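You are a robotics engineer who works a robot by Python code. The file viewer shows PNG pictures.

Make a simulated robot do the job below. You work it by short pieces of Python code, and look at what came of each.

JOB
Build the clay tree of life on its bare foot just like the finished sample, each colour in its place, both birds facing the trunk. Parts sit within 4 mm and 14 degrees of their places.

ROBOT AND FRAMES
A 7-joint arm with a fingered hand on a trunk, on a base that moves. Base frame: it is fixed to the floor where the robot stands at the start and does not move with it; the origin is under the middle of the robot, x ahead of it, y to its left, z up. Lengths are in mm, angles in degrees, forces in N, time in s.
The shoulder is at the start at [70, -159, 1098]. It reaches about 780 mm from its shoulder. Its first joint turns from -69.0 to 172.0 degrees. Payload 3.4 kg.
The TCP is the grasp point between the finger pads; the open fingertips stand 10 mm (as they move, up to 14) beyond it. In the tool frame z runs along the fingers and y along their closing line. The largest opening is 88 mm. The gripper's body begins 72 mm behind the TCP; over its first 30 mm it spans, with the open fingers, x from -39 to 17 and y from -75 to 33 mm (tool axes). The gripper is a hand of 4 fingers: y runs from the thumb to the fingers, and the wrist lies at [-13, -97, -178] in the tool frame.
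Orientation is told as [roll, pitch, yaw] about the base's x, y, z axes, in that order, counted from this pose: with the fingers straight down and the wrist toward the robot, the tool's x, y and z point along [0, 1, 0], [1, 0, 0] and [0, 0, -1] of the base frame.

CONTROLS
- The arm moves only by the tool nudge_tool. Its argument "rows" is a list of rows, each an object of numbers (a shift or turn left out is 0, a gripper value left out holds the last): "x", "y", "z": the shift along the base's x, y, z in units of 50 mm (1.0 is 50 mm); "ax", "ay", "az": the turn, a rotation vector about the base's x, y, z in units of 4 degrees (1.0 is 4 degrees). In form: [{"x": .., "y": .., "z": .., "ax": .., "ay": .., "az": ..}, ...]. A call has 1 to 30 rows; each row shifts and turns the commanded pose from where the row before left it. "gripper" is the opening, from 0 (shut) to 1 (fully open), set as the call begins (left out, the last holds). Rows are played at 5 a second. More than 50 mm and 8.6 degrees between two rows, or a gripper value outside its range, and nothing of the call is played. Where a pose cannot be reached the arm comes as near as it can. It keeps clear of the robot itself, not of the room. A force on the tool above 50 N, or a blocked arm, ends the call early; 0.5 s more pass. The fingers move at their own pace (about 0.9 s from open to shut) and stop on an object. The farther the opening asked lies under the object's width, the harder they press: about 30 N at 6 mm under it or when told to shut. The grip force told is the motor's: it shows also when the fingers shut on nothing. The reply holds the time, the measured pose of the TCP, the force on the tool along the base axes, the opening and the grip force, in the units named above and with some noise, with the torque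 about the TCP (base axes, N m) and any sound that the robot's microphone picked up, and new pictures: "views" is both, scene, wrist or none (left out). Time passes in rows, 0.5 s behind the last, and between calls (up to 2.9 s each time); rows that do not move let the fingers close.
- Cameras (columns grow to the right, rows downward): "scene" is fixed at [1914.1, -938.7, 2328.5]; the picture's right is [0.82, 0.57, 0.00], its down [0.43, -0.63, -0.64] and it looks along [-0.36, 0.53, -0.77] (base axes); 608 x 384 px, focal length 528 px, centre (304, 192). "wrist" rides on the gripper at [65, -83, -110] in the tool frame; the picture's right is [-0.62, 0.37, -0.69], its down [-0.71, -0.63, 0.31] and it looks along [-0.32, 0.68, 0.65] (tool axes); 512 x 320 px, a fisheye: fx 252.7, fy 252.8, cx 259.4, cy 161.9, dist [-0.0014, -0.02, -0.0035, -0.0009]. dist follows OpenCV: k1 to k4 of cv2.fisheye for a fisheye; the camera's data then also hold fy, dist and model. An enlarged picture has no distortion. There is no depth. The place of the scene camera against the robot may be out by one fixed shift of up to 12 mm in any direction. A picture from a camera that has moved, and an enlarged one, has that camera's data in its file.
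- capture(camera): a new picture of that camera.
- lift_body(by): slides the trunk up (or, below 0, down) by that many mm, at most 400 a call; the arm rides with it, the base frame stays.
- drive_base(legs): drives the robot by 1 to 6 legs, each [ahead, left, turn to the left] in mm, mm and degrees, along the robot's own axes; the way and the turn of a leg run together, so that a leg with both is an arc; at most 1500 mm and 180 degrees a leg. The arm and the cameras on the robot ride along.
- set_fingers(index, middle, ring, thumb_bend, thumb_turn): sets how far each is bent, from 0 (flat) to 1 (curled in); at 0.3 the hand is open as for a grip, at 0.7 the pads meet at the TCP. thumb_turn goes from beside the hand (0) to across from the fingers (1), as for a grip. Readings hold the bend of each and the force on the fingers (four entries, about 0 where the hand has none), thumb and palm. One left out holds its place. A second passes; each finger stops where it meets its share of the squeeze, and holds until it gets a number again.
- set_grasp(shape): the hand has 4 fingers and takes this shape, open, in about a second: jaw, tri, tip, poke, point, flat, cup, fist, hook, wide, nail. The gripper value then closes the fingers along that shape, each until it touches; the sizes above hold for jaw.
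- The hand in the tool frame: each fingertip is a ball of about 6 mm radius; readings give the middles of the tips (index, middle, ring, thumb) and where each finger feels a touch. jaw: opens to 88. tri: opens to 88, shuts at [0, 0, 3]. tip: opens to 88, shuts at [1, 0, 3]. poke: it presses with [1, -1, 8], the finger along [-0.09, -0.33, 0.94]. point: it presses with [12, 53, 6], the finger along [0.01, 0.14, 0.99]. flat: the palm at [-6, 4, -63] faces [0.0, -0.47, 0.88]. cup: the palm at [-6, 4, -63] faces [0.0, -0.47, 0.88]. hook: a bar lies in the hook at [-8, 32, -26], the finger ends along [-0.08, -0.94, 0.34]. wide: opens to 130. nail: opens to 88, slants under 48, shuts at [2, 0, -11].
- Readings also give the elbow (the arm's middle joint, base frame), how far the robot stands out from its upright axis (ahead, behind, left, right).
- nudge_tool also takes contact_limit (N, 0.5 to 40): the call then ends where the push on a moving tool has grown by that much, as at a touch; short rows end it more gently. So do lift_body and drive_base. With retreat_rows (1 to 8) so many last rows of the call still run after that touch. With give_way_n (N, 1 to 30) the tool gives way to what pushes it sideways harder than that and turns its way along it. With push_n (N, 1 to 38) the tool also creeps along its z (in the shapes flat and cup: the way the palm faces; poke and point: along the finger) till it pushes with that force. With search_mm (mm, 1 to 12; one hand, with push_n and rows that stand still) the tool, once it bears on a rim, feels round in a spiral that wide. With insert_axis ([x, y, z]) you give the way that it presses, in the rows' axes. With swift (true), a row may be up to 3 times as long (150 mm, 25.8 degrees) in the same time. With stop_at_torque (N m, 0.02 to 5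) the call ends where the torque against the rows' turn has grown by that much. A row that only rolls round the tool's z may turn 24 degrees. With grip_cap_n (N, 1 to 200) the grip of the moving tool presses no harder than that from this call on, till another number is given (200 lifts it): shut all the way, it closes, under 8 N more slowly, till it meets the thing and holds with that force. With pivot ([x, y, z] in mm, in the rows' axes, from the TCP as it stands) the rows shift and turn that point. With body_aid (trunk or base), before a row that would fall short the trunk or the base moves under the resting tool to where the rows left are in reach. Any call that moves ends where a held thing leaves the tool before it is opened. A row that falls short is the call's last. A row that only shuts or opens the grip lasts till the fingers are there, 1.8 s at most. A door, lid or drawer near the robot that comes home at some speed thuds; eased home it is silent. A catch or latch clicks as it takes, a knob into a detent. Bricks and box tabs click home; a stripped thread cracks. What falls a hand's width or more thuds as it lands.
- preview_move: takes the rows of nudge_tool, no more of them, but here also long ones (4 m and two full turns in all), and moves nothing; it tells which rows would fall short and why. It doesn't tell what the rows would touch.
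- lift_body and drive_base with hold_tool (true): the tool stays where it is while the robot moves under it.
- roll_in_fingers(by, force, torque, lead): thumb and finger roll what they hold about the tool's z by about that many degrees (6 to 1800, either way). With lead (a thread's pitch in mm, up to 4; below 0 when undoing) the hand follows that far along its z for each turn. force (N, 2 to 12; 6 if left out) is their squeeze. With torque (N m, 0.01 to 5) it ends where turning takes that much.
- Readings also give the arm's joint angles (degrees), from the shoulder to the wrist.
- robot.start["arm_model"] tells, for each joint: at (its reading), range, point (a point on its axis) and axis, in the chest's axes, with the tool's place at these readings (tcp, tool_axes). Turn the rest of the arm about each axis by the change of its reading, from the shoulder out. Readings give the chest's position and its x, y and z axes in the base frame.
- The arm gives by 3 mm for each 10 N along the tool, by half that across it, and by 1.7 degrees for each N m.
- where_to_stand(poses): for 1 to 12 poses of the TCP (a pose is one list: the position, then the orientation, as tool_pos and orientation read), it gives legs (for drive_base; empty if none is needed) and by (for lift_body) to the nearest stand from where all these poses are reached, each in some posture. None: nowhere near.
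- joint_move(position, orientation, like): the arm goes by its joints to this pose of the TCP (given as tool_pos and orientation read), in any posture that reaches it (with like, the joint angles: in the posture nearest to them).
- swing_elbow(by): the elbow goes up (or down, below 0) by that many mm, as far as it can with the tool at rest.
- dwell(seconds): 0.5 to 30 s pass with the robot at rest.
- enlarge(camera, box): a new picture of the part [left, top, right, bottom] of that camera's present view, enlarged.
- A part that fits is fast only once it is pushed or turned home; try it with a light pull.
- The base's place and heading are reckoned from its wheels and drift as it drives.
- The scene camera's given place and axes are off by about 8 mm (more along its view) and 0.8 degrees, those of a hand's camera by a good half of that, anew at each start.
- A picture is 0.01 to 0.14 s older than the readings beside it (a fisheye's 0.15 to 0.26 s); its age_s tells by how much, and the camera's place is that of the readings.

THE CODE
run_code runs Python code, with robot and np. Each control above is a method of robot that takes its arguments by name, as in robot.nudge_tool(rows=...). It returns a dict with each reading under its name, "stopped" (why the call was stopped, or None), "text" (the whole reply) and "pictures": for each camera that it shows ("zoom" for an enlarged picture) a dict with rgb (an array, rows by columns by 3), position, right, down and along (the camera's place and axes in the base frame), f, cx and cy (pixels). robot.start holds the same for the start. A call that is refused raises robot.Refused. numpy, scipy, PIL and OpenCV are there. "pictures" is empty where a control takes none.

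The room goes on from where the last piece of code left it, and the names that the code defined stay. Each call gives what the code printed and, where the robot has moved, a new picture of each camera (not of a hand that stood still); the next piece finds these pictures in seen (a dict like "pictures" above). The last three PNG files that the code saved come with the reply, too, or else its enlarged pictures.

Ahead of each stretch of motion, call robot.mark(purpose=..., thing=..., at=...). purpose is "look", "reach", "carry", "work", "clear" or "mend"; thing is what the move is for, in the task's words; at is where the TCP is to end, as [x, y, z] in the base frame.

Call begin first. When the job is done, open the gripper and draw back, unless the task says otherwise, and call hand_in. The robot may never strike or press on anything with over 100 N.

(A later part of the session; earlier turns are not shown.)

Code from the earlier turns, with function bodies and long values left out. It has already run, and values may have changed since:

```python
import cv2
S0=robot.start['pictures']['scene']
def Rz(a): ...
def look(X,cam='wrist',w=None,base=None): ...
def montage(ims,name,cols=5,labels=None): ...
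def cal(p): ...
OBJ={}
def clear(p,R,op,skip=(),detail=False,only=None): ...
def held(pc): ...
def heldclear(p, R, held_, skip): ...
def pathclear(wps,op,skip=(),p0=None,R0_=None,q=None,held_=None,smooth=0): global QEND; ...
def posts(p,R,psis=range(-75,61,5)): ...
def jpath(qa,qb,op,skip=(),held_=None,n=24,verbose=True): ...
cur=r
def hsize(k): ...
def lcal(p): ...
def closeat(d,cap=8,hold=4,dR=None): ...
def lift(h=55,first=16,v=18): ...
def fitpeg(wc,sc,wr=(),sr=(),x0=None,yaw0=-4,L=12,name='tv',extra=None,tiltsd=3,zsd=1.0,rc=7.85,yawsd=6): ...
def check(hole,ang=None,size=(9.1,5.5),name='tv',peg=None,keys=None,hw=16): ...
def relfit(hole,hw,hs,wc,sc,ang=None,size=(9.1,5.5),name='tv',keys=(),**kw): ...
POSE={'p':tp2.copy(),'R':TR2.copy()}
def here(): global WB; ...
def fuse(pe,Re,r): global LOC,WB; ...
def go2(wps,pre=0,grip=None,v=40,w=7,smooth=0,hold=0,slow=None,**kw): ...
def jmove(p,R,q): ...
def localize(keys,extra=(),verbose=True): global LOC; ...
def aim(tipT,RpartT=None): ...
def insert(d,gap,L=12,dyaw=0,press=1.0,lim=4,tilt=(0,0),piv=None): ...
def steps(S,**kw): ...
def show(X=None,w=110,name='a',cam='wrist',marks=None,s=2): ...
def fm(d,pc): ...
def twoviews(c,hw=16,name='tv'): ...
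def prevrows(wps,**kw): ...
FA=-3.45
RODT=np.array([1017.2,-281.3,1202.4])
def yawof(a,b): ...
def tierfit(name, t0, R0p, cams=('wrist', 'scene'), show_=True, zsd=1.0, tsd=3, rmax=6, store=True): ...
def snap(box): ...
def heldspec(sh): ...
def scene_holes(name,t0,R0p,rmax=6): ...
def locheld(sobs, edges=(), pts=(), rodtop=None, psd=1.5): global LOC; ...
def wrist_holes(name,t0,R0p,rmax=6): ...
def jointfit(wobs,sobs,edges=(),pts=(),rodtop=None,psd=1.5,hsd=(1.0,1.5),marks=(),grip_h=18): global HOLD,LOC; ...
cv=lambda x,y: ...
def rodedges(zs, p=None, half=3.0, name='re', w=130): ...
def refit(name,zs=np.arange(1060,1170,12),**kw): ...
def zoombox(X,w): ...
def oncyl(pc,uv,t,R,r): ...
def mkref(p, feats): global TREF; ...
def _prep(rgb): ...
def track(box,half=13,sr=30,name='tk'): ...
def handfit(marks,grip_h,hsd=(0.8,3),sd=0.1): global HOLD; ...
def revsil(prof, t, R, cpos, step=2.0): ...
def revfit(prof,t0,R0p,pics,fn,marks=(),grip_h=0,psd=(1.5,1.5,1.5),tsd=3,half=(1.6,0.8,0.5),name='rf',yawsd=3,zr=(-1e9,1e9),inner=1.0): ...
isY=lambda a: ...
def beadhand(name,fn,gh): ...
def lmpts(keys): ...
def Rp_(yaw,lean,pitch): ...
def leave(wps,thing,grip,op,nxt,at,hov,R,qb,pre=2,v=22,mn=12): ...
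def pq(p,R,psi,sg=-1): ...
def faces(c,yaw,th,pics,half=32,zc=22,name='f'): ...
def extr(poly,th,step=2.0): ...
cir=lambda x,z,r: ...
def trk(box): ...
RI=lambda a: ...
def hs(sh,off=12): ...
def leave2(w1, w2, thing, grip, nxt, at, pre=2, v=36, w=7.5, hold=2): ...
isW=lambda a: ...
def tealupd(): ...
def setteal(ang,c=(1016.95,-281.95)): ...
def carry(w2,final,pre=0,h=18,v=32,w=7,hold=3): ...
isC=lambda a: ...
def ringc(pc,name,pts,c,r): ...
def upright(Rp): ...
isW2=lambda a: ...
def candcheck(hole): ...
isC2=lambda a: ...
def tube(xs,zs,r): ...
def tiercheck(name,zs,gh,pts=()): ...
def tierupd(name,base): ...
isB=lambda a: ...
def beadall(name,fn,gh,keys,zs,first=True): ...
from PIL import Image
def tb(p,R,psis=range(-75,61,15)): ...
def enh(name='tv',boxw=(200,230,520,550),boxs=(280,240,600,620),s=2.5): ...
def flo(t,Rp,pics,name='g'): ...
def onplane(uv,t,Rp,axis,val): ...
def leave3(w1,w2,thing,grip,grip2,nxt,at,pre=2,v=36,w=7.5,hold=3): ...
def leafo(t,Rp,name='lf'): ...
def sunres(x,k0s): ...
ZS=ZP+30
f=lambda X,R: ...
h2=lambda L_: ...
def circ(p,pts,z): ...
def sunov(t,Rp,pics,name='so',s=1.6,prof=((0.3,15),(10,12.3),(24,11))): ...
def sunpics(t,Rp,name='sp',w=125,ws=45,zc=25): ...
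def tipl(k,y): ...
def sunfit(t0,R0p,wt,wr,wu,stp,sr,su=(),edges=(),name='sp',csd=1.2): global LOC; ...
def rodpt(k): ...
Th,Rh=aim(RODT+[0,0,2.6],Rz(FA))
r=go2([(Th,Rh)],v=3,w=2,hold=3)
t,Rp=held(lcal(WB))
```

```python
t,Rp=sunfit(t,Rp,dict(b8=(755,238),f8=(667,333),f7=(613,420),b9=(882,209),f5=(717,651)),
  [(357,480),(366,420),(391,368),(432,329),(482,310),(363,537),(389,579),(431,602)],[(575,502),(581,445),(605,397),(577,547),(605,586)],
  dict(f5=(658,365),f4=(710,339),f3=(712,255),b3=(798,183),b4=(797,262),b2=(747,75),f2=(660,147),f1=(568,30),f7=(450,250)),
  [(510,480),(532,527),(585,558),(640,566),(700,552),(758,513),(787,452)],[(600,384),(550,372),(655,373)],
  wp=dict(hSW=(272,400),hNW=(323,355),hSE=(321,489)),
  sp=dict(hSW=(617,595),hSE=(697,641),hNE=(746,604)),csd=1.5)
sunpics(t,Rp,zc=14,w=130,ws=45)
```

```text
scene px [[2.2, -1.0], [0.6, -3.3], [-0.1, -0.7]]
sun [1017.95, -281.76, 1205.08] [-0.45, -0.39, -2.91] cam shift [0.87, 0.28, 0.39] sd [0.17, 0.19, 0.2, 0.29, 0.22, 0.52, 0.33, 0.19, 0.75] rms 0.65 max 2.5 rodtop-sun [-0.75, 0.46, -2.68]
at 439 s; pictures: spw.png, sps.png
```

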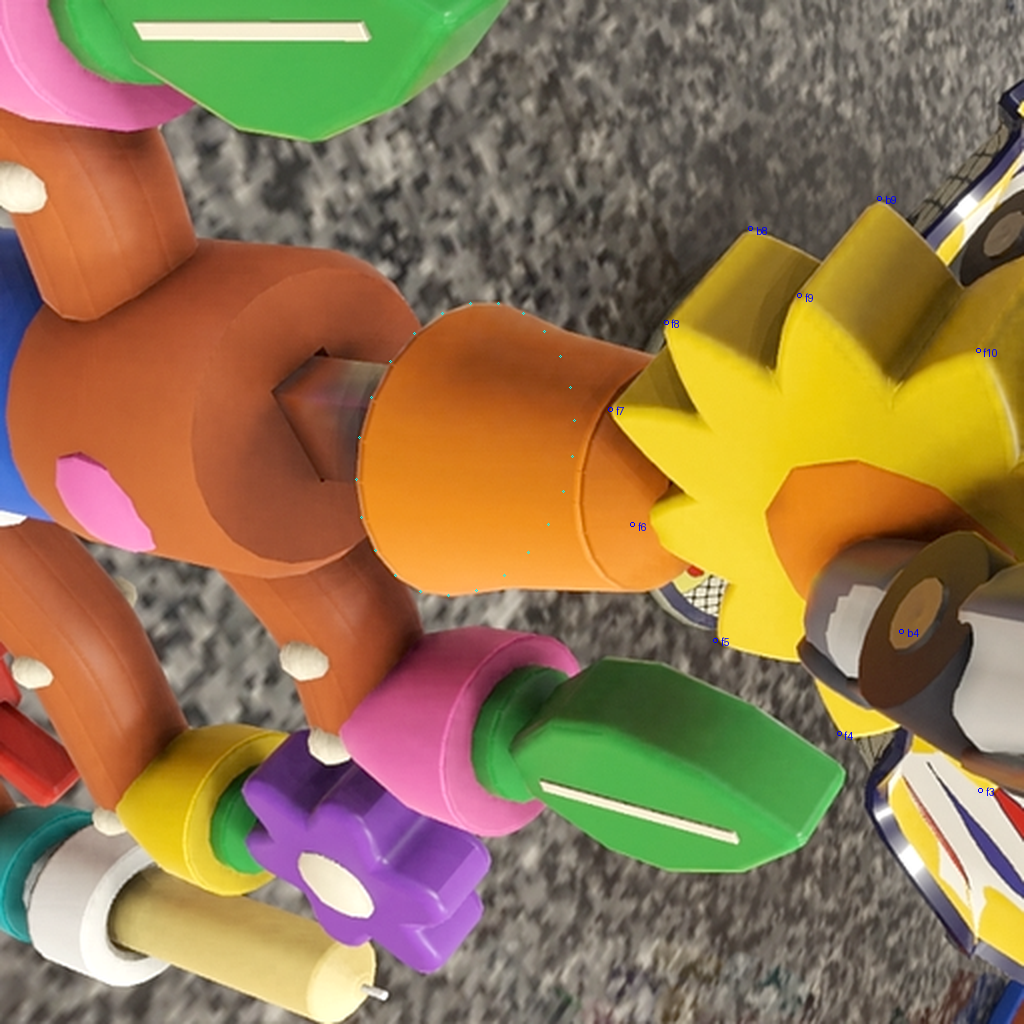

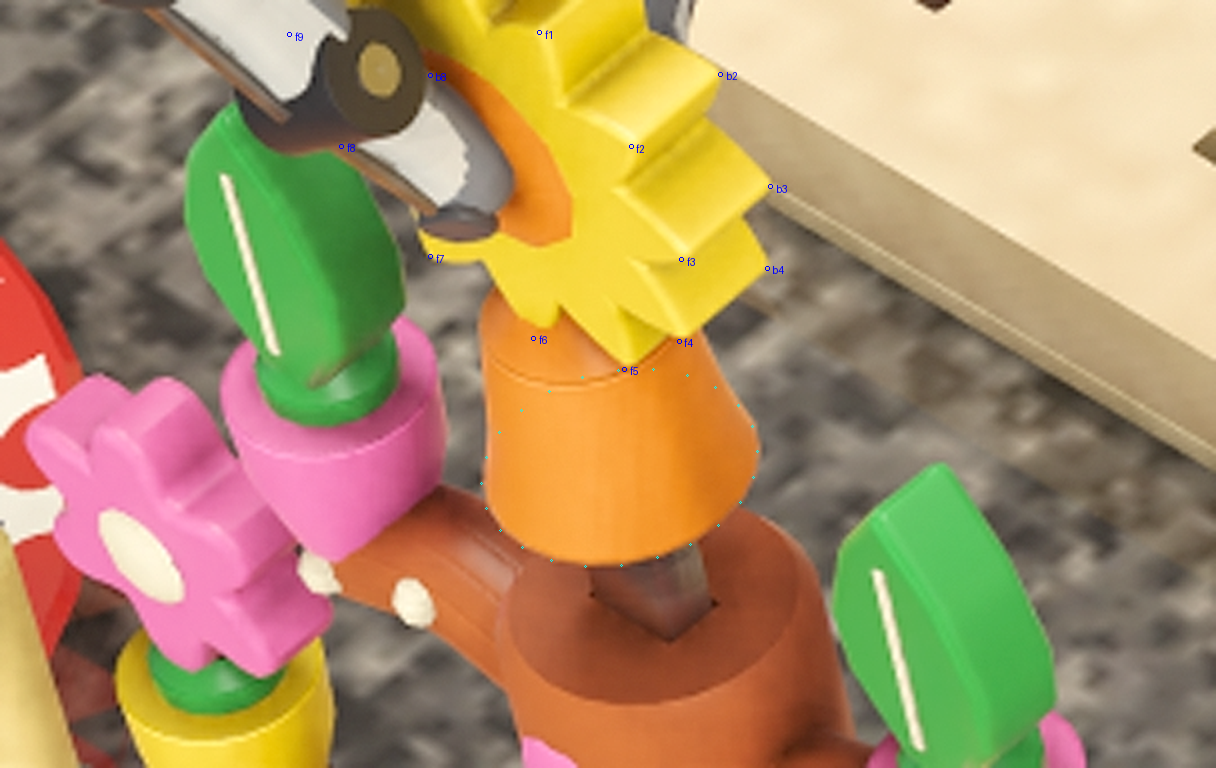

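```python
r=insert((-0.6,0.45),2.7,L=RODT[2]-ZS,press=1.0,lim=4)
t,Rp=held(lcal(WB));print(t,r['finger forces'],r['fingertips']);sunpics(t,Rp,zc=14,w=130,ws=45)
```

```text
stop: None | t 441.5 pos [1014.1, -282.2, 1240.2] ori [-26.1, 1.0, 92.2] F [-1.0, -0.6, 1.6] open 8.8 grip 11.4
   q [158.0, 26.9, -122.2, 86.5, 75.5, -92.6, -141.6] elbow [712.3, -206.5, 1415.2] base [404.1, -348.1, 89.5] chest [405.1, -347.8, 1187.9]
   pose [1015.68, -282.2, 1240.7] aim-read [1.7, 0.5, 0.3] [-0.1, 0.2, 0.1] psi -38 meanF [0.2, -0.7, 0.78]
   moved [-1.4, 0.2, -23.2] of [-0.6, 0.4, -23.0]
[1016.7 -281.5 1181.9] [5.4, 5.8, 0.0, 0.1, 11.6, 0.0] [[6.5, 10.6, 3.5], [-7.5, 10.0, 3.4], [-21.0, -3.2, -55.8], [0.0, -11.8, 1.9]]
at 442 s; pictures: scene, wrist, spw.png, sps.png
```

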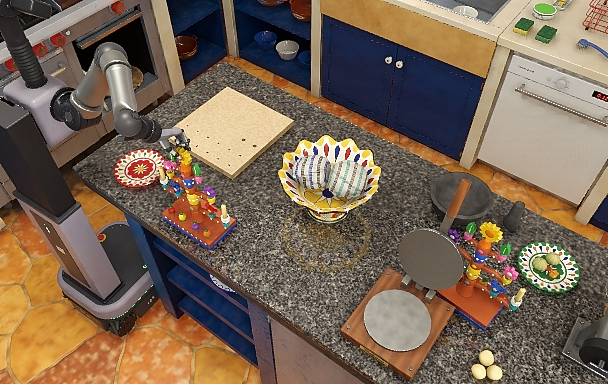

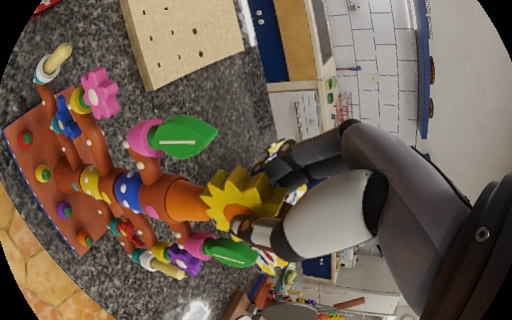

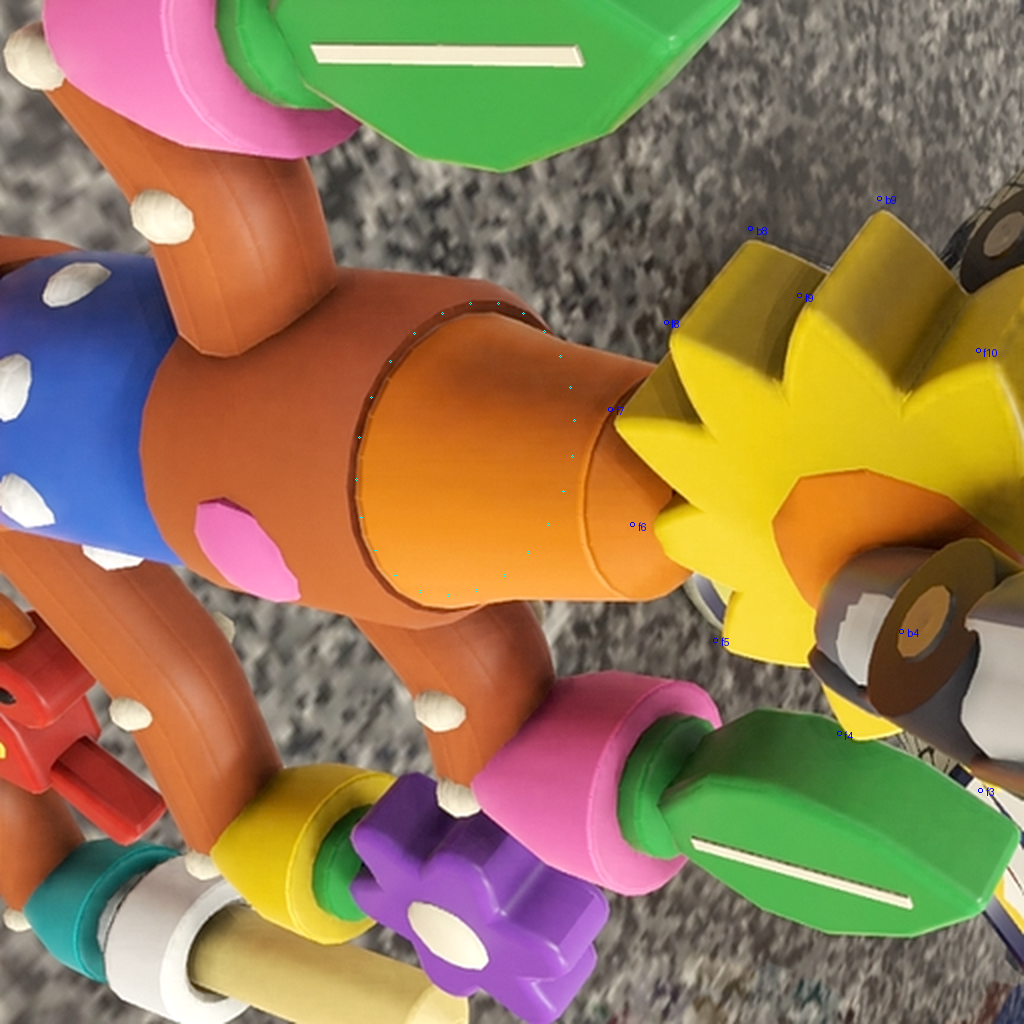

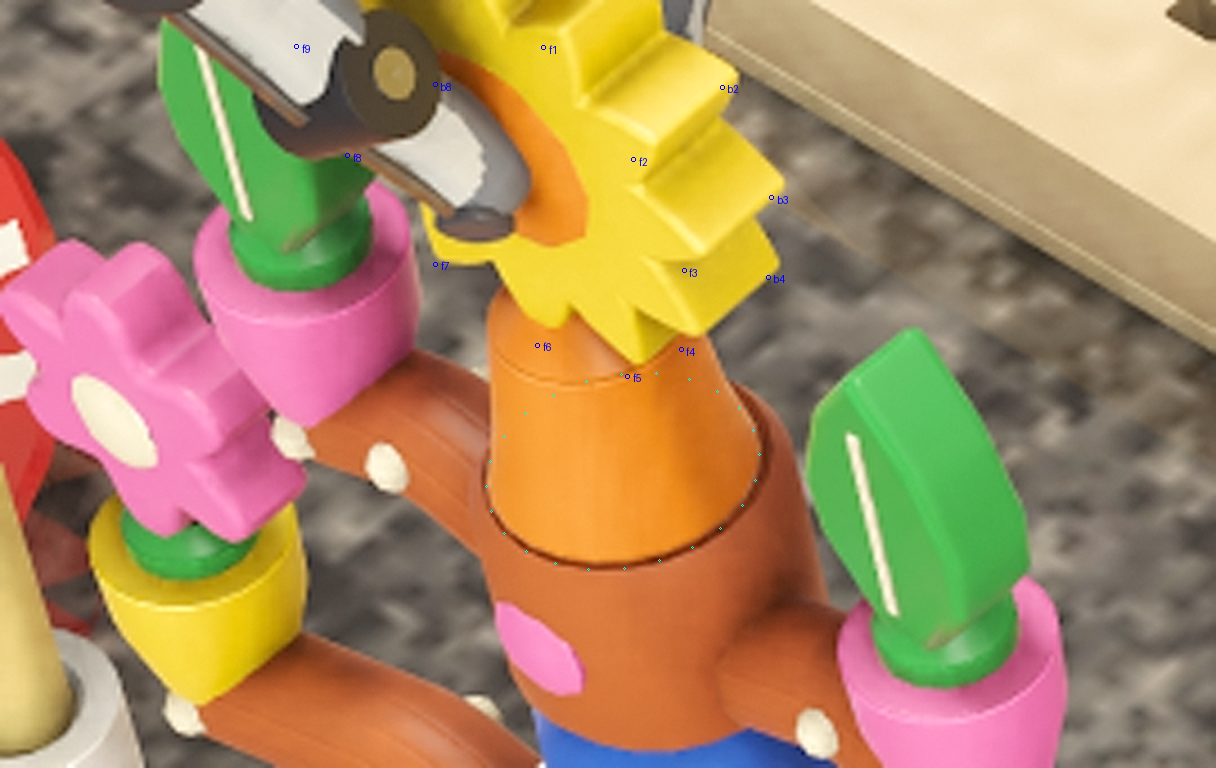

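```python
OBJ['sun']=('sun',np.array([1017.15,-281.35,ZS]),FA)
tp,TR=here();back=-TR[:,2]
wp=[(tp+back*55,TR),(tp+back*55+[-75,25,35],TR)]
pathclear(wp,88);pathclear(wp,45)
if prevrows(wp,v=20,smooth=1):
    robot.mark(purpose='clear',thing='sun',at=wp[-1][0].round(1).tolist())
    r=go2(wp,pre=3,grip=1.0,v=20,smooth=1,hold=2)
    here();print(clear(POSE['p'],POSE['R'],88,detail=True))
    p1=look(np.array([1017,-290,1105.]),cam='scene',base=cal(S0),w=190);p2=robot.enlarge(camera='scene',box=[400,215,580,329])['pictures']['zoom']
    montage([np.array(Image.fromarray(p['rgb']).resize((912,576),Image.LANCZOS)) for p in(p1,p2)],'a',2)
```

```text
hand [(18.4, 'sun', [1010.0, -282.0, 1252.0]), (30.3, 'sun', [1004.0, -282.0, 1264.0])] 
arm (141, 'sun', [1010.0, -282.0, 1252.0]) margin (10, np.float64(0.0)) maxerr 0.0 end q [ 156.    7. -126.   95.   67. -100. -134.] psi -35
hand [(13.4, 'sun', [1010.0, -282.0, 1252.0]), (13.6, 'sun', [1004.0, -282.0, 1264.0])] 
arm (141, 'sun', [1010.0, -282.0, 1252.0]) margin (10, np.float64(0.0)) maxerr 0.0 end q [ 156.    7. -126.   95.   67. -100. -134.] psi -35
9 rows: every row is in reach
stop: None | t 449.3 pos [914.8, -258.4, 1324.5] ori [-26.1, 1.2, 92.3] F [-0.2, 0.4, -0.2] open 82.2 grip 0.2
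   q [154.9, 6.8, -126.9, 95.9, 67.1, -100.5, -134.8] elbow [618.7, -179.6, 1442.2] base [404.1, -348.1, 89.5] chest [403.8, -348.7, 1187.1]
   pose [915.89, -257.82, 1324.95] aim-read [1.4, 1.3, 0.4] [0.0, 0.1, 0.0] psi -35 meanF [-0.22, -0.11, 0.3]
{'sun': np.float64(97.5), 'leaf1': np.float64(100.2), 'pink': np.float64(137.8), 'foot': np.float64(146.1)}
at 449 s; pictures: scene, wrist, a.png
```

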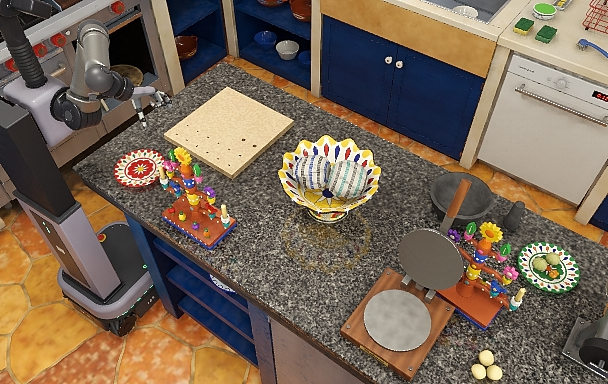

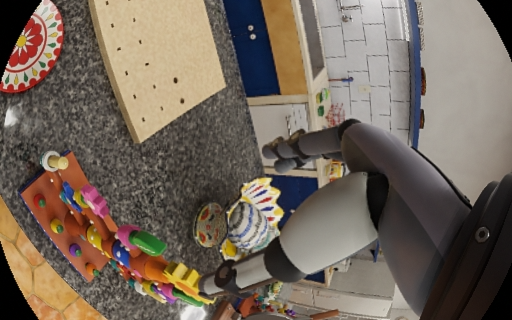

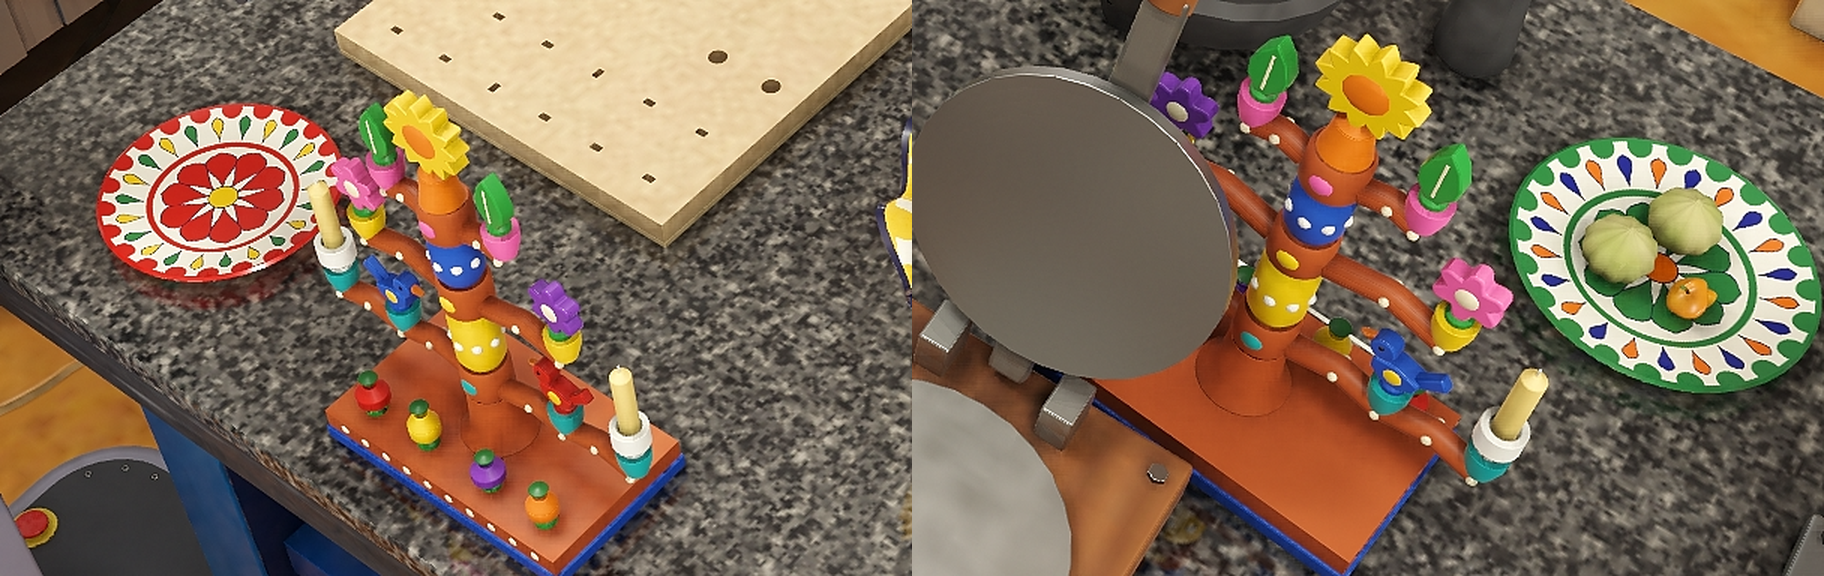

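```python
ims=[look(np.array(X),cam='scene',base=cal(S0),w=w_)['rgb'] for X,w_ in(([1017,-282,1215.],62),([935,-277,1090.],70),([1105,-287,1075.],70),([1015,-320,975.],90))]
montage([np.array(Image.fromarray(i).resize((912,576),Image.LANCZOS)) for i in ims],'a',2)
now=robot.capture(camera='scene')['pictures']['scene']['rgb'];s0=robot.start['pictures']['scene']['rgb']
df=cv2.GaussianBlur(np.abs(now.astype(float)-s0).max(2),(0,0),1.0);v=now.copy();v[df>28]=(255,0,255)
montage([s0,now,v],'b',3)
pc=cal(look(OBJ['sun'][1]+[0,0,40],cam='scene',base=cal(S0),w=50));sunov(OBJ['sun'][1],Rz(FA),[pc],name='c',s=1.6,prof=((0.3,14.9),(23.6,11)))
```

```text
at 449 s; pictures: a.png, b.png, c.png
```

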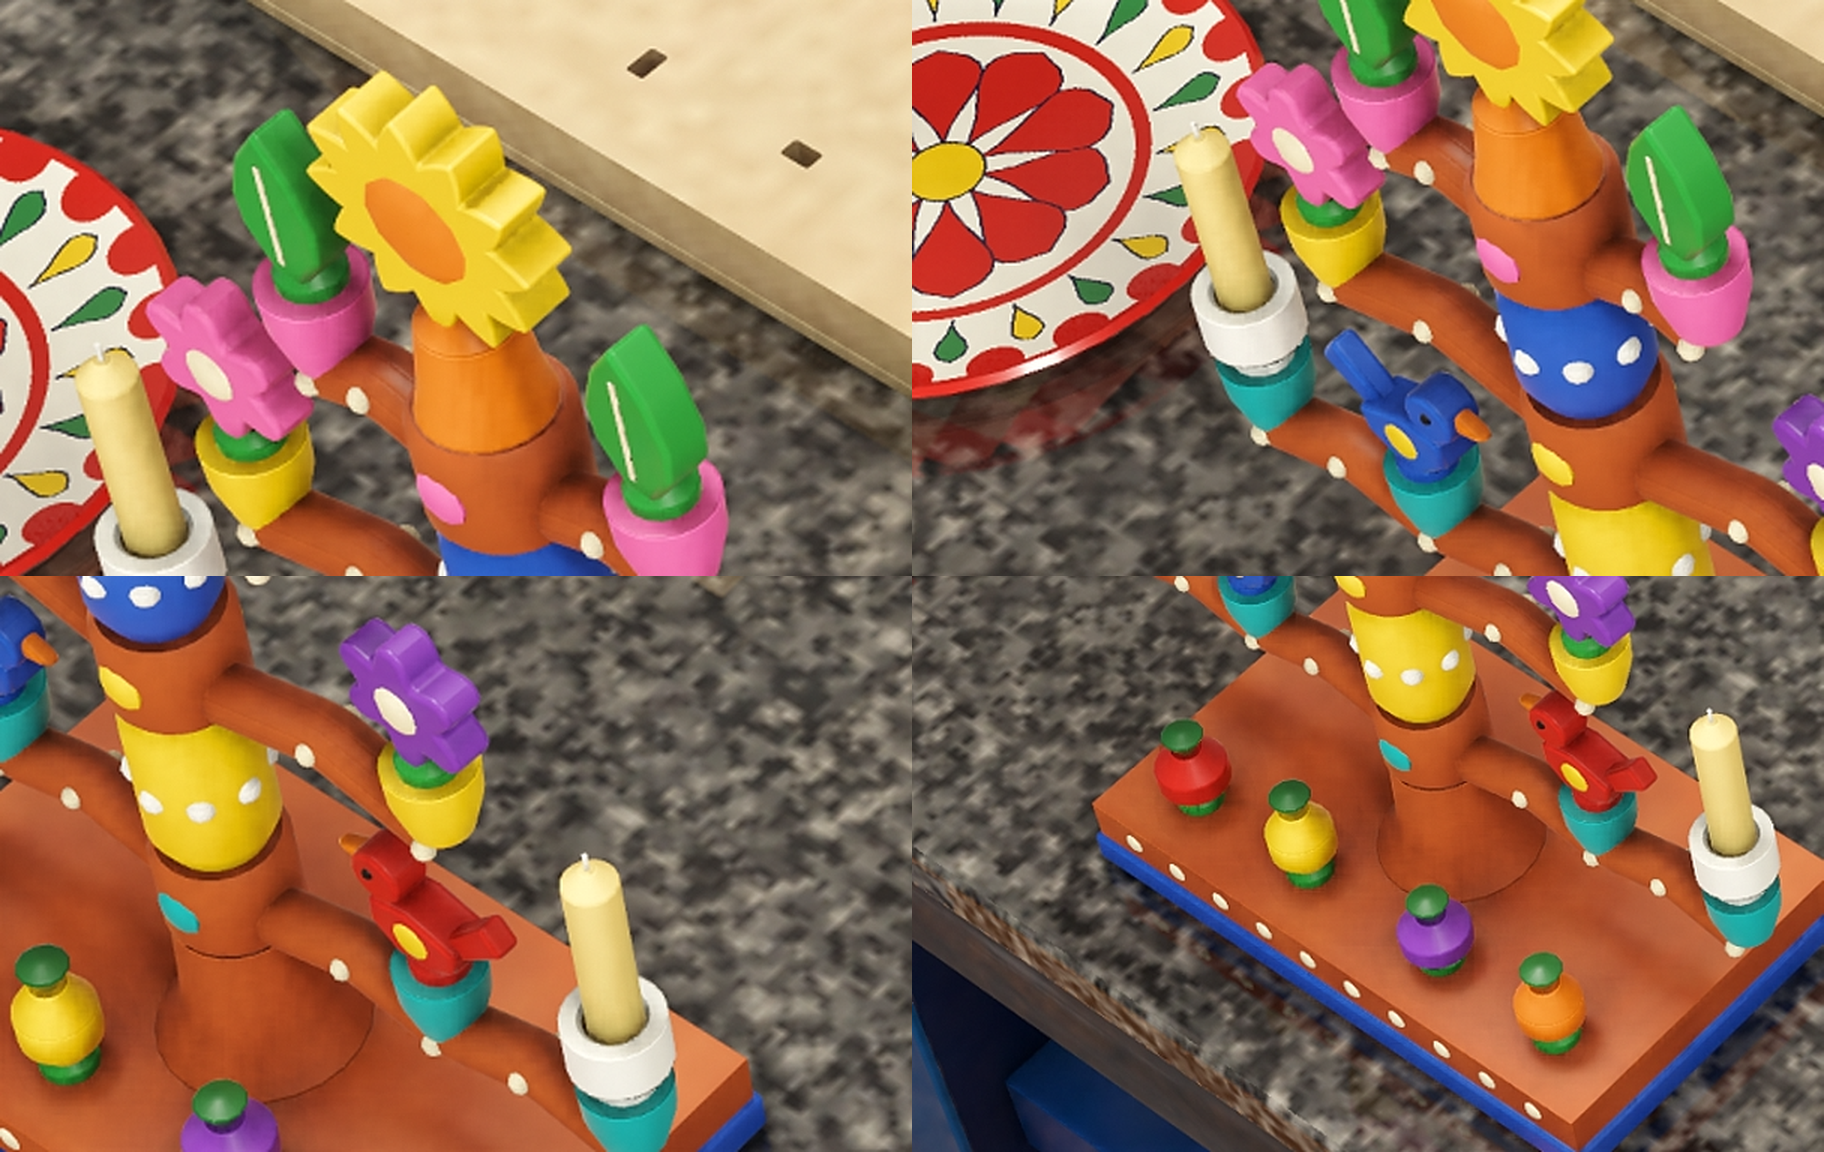

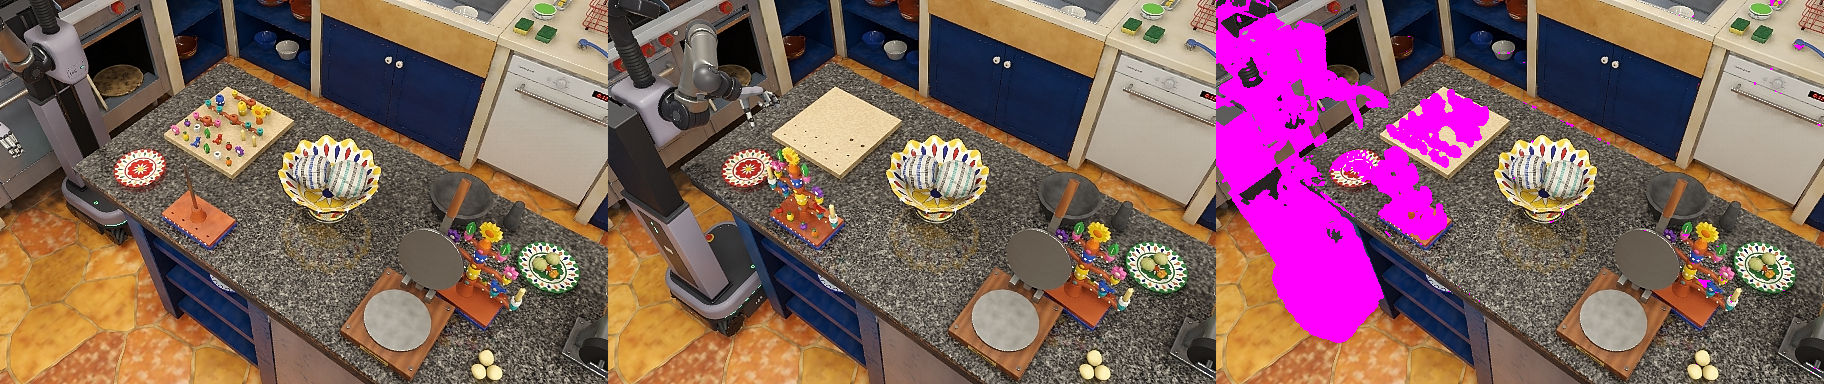

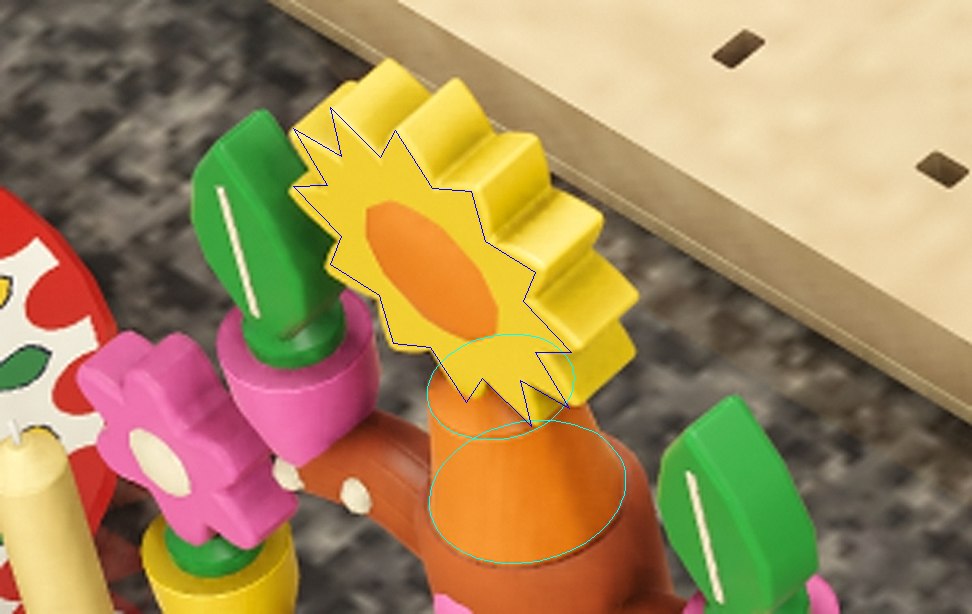

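```python
for nm,(x0,y0,x1,y1) in dict(plate=(116,152,158,186),foot=(160,205,240,252),tray=(160,120,300,182)).items():
    g=lambda a:cv2.cvtColor(a[y0:y1,x0:x1],cv2.COLOR_RGB2GRAY).astype(np.float32)
    print(nm,np.round(cv2.phaseCorrelate(g(s0),g(now))[0],2))
montage([cv2.resize(a[140:255,105:245],None,fx=5,fy=5,interpolation=cv2.INTER_CUBIC) for a in(s0,now)],'a',2)
```

```text
plate [0.6 0. ]
foot [ 0.  -0.1]
tray [0.  0.1]
at 449 s; pictures: a.png
```

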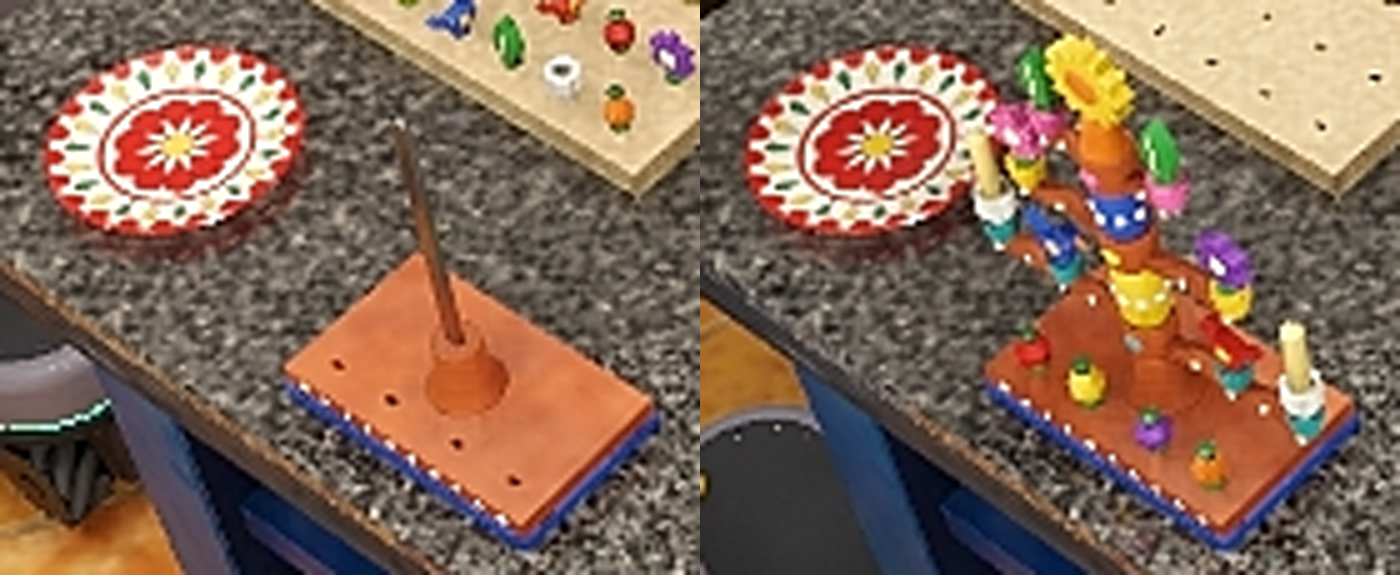

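Request:
hand_in()

```text
Handed in.
```

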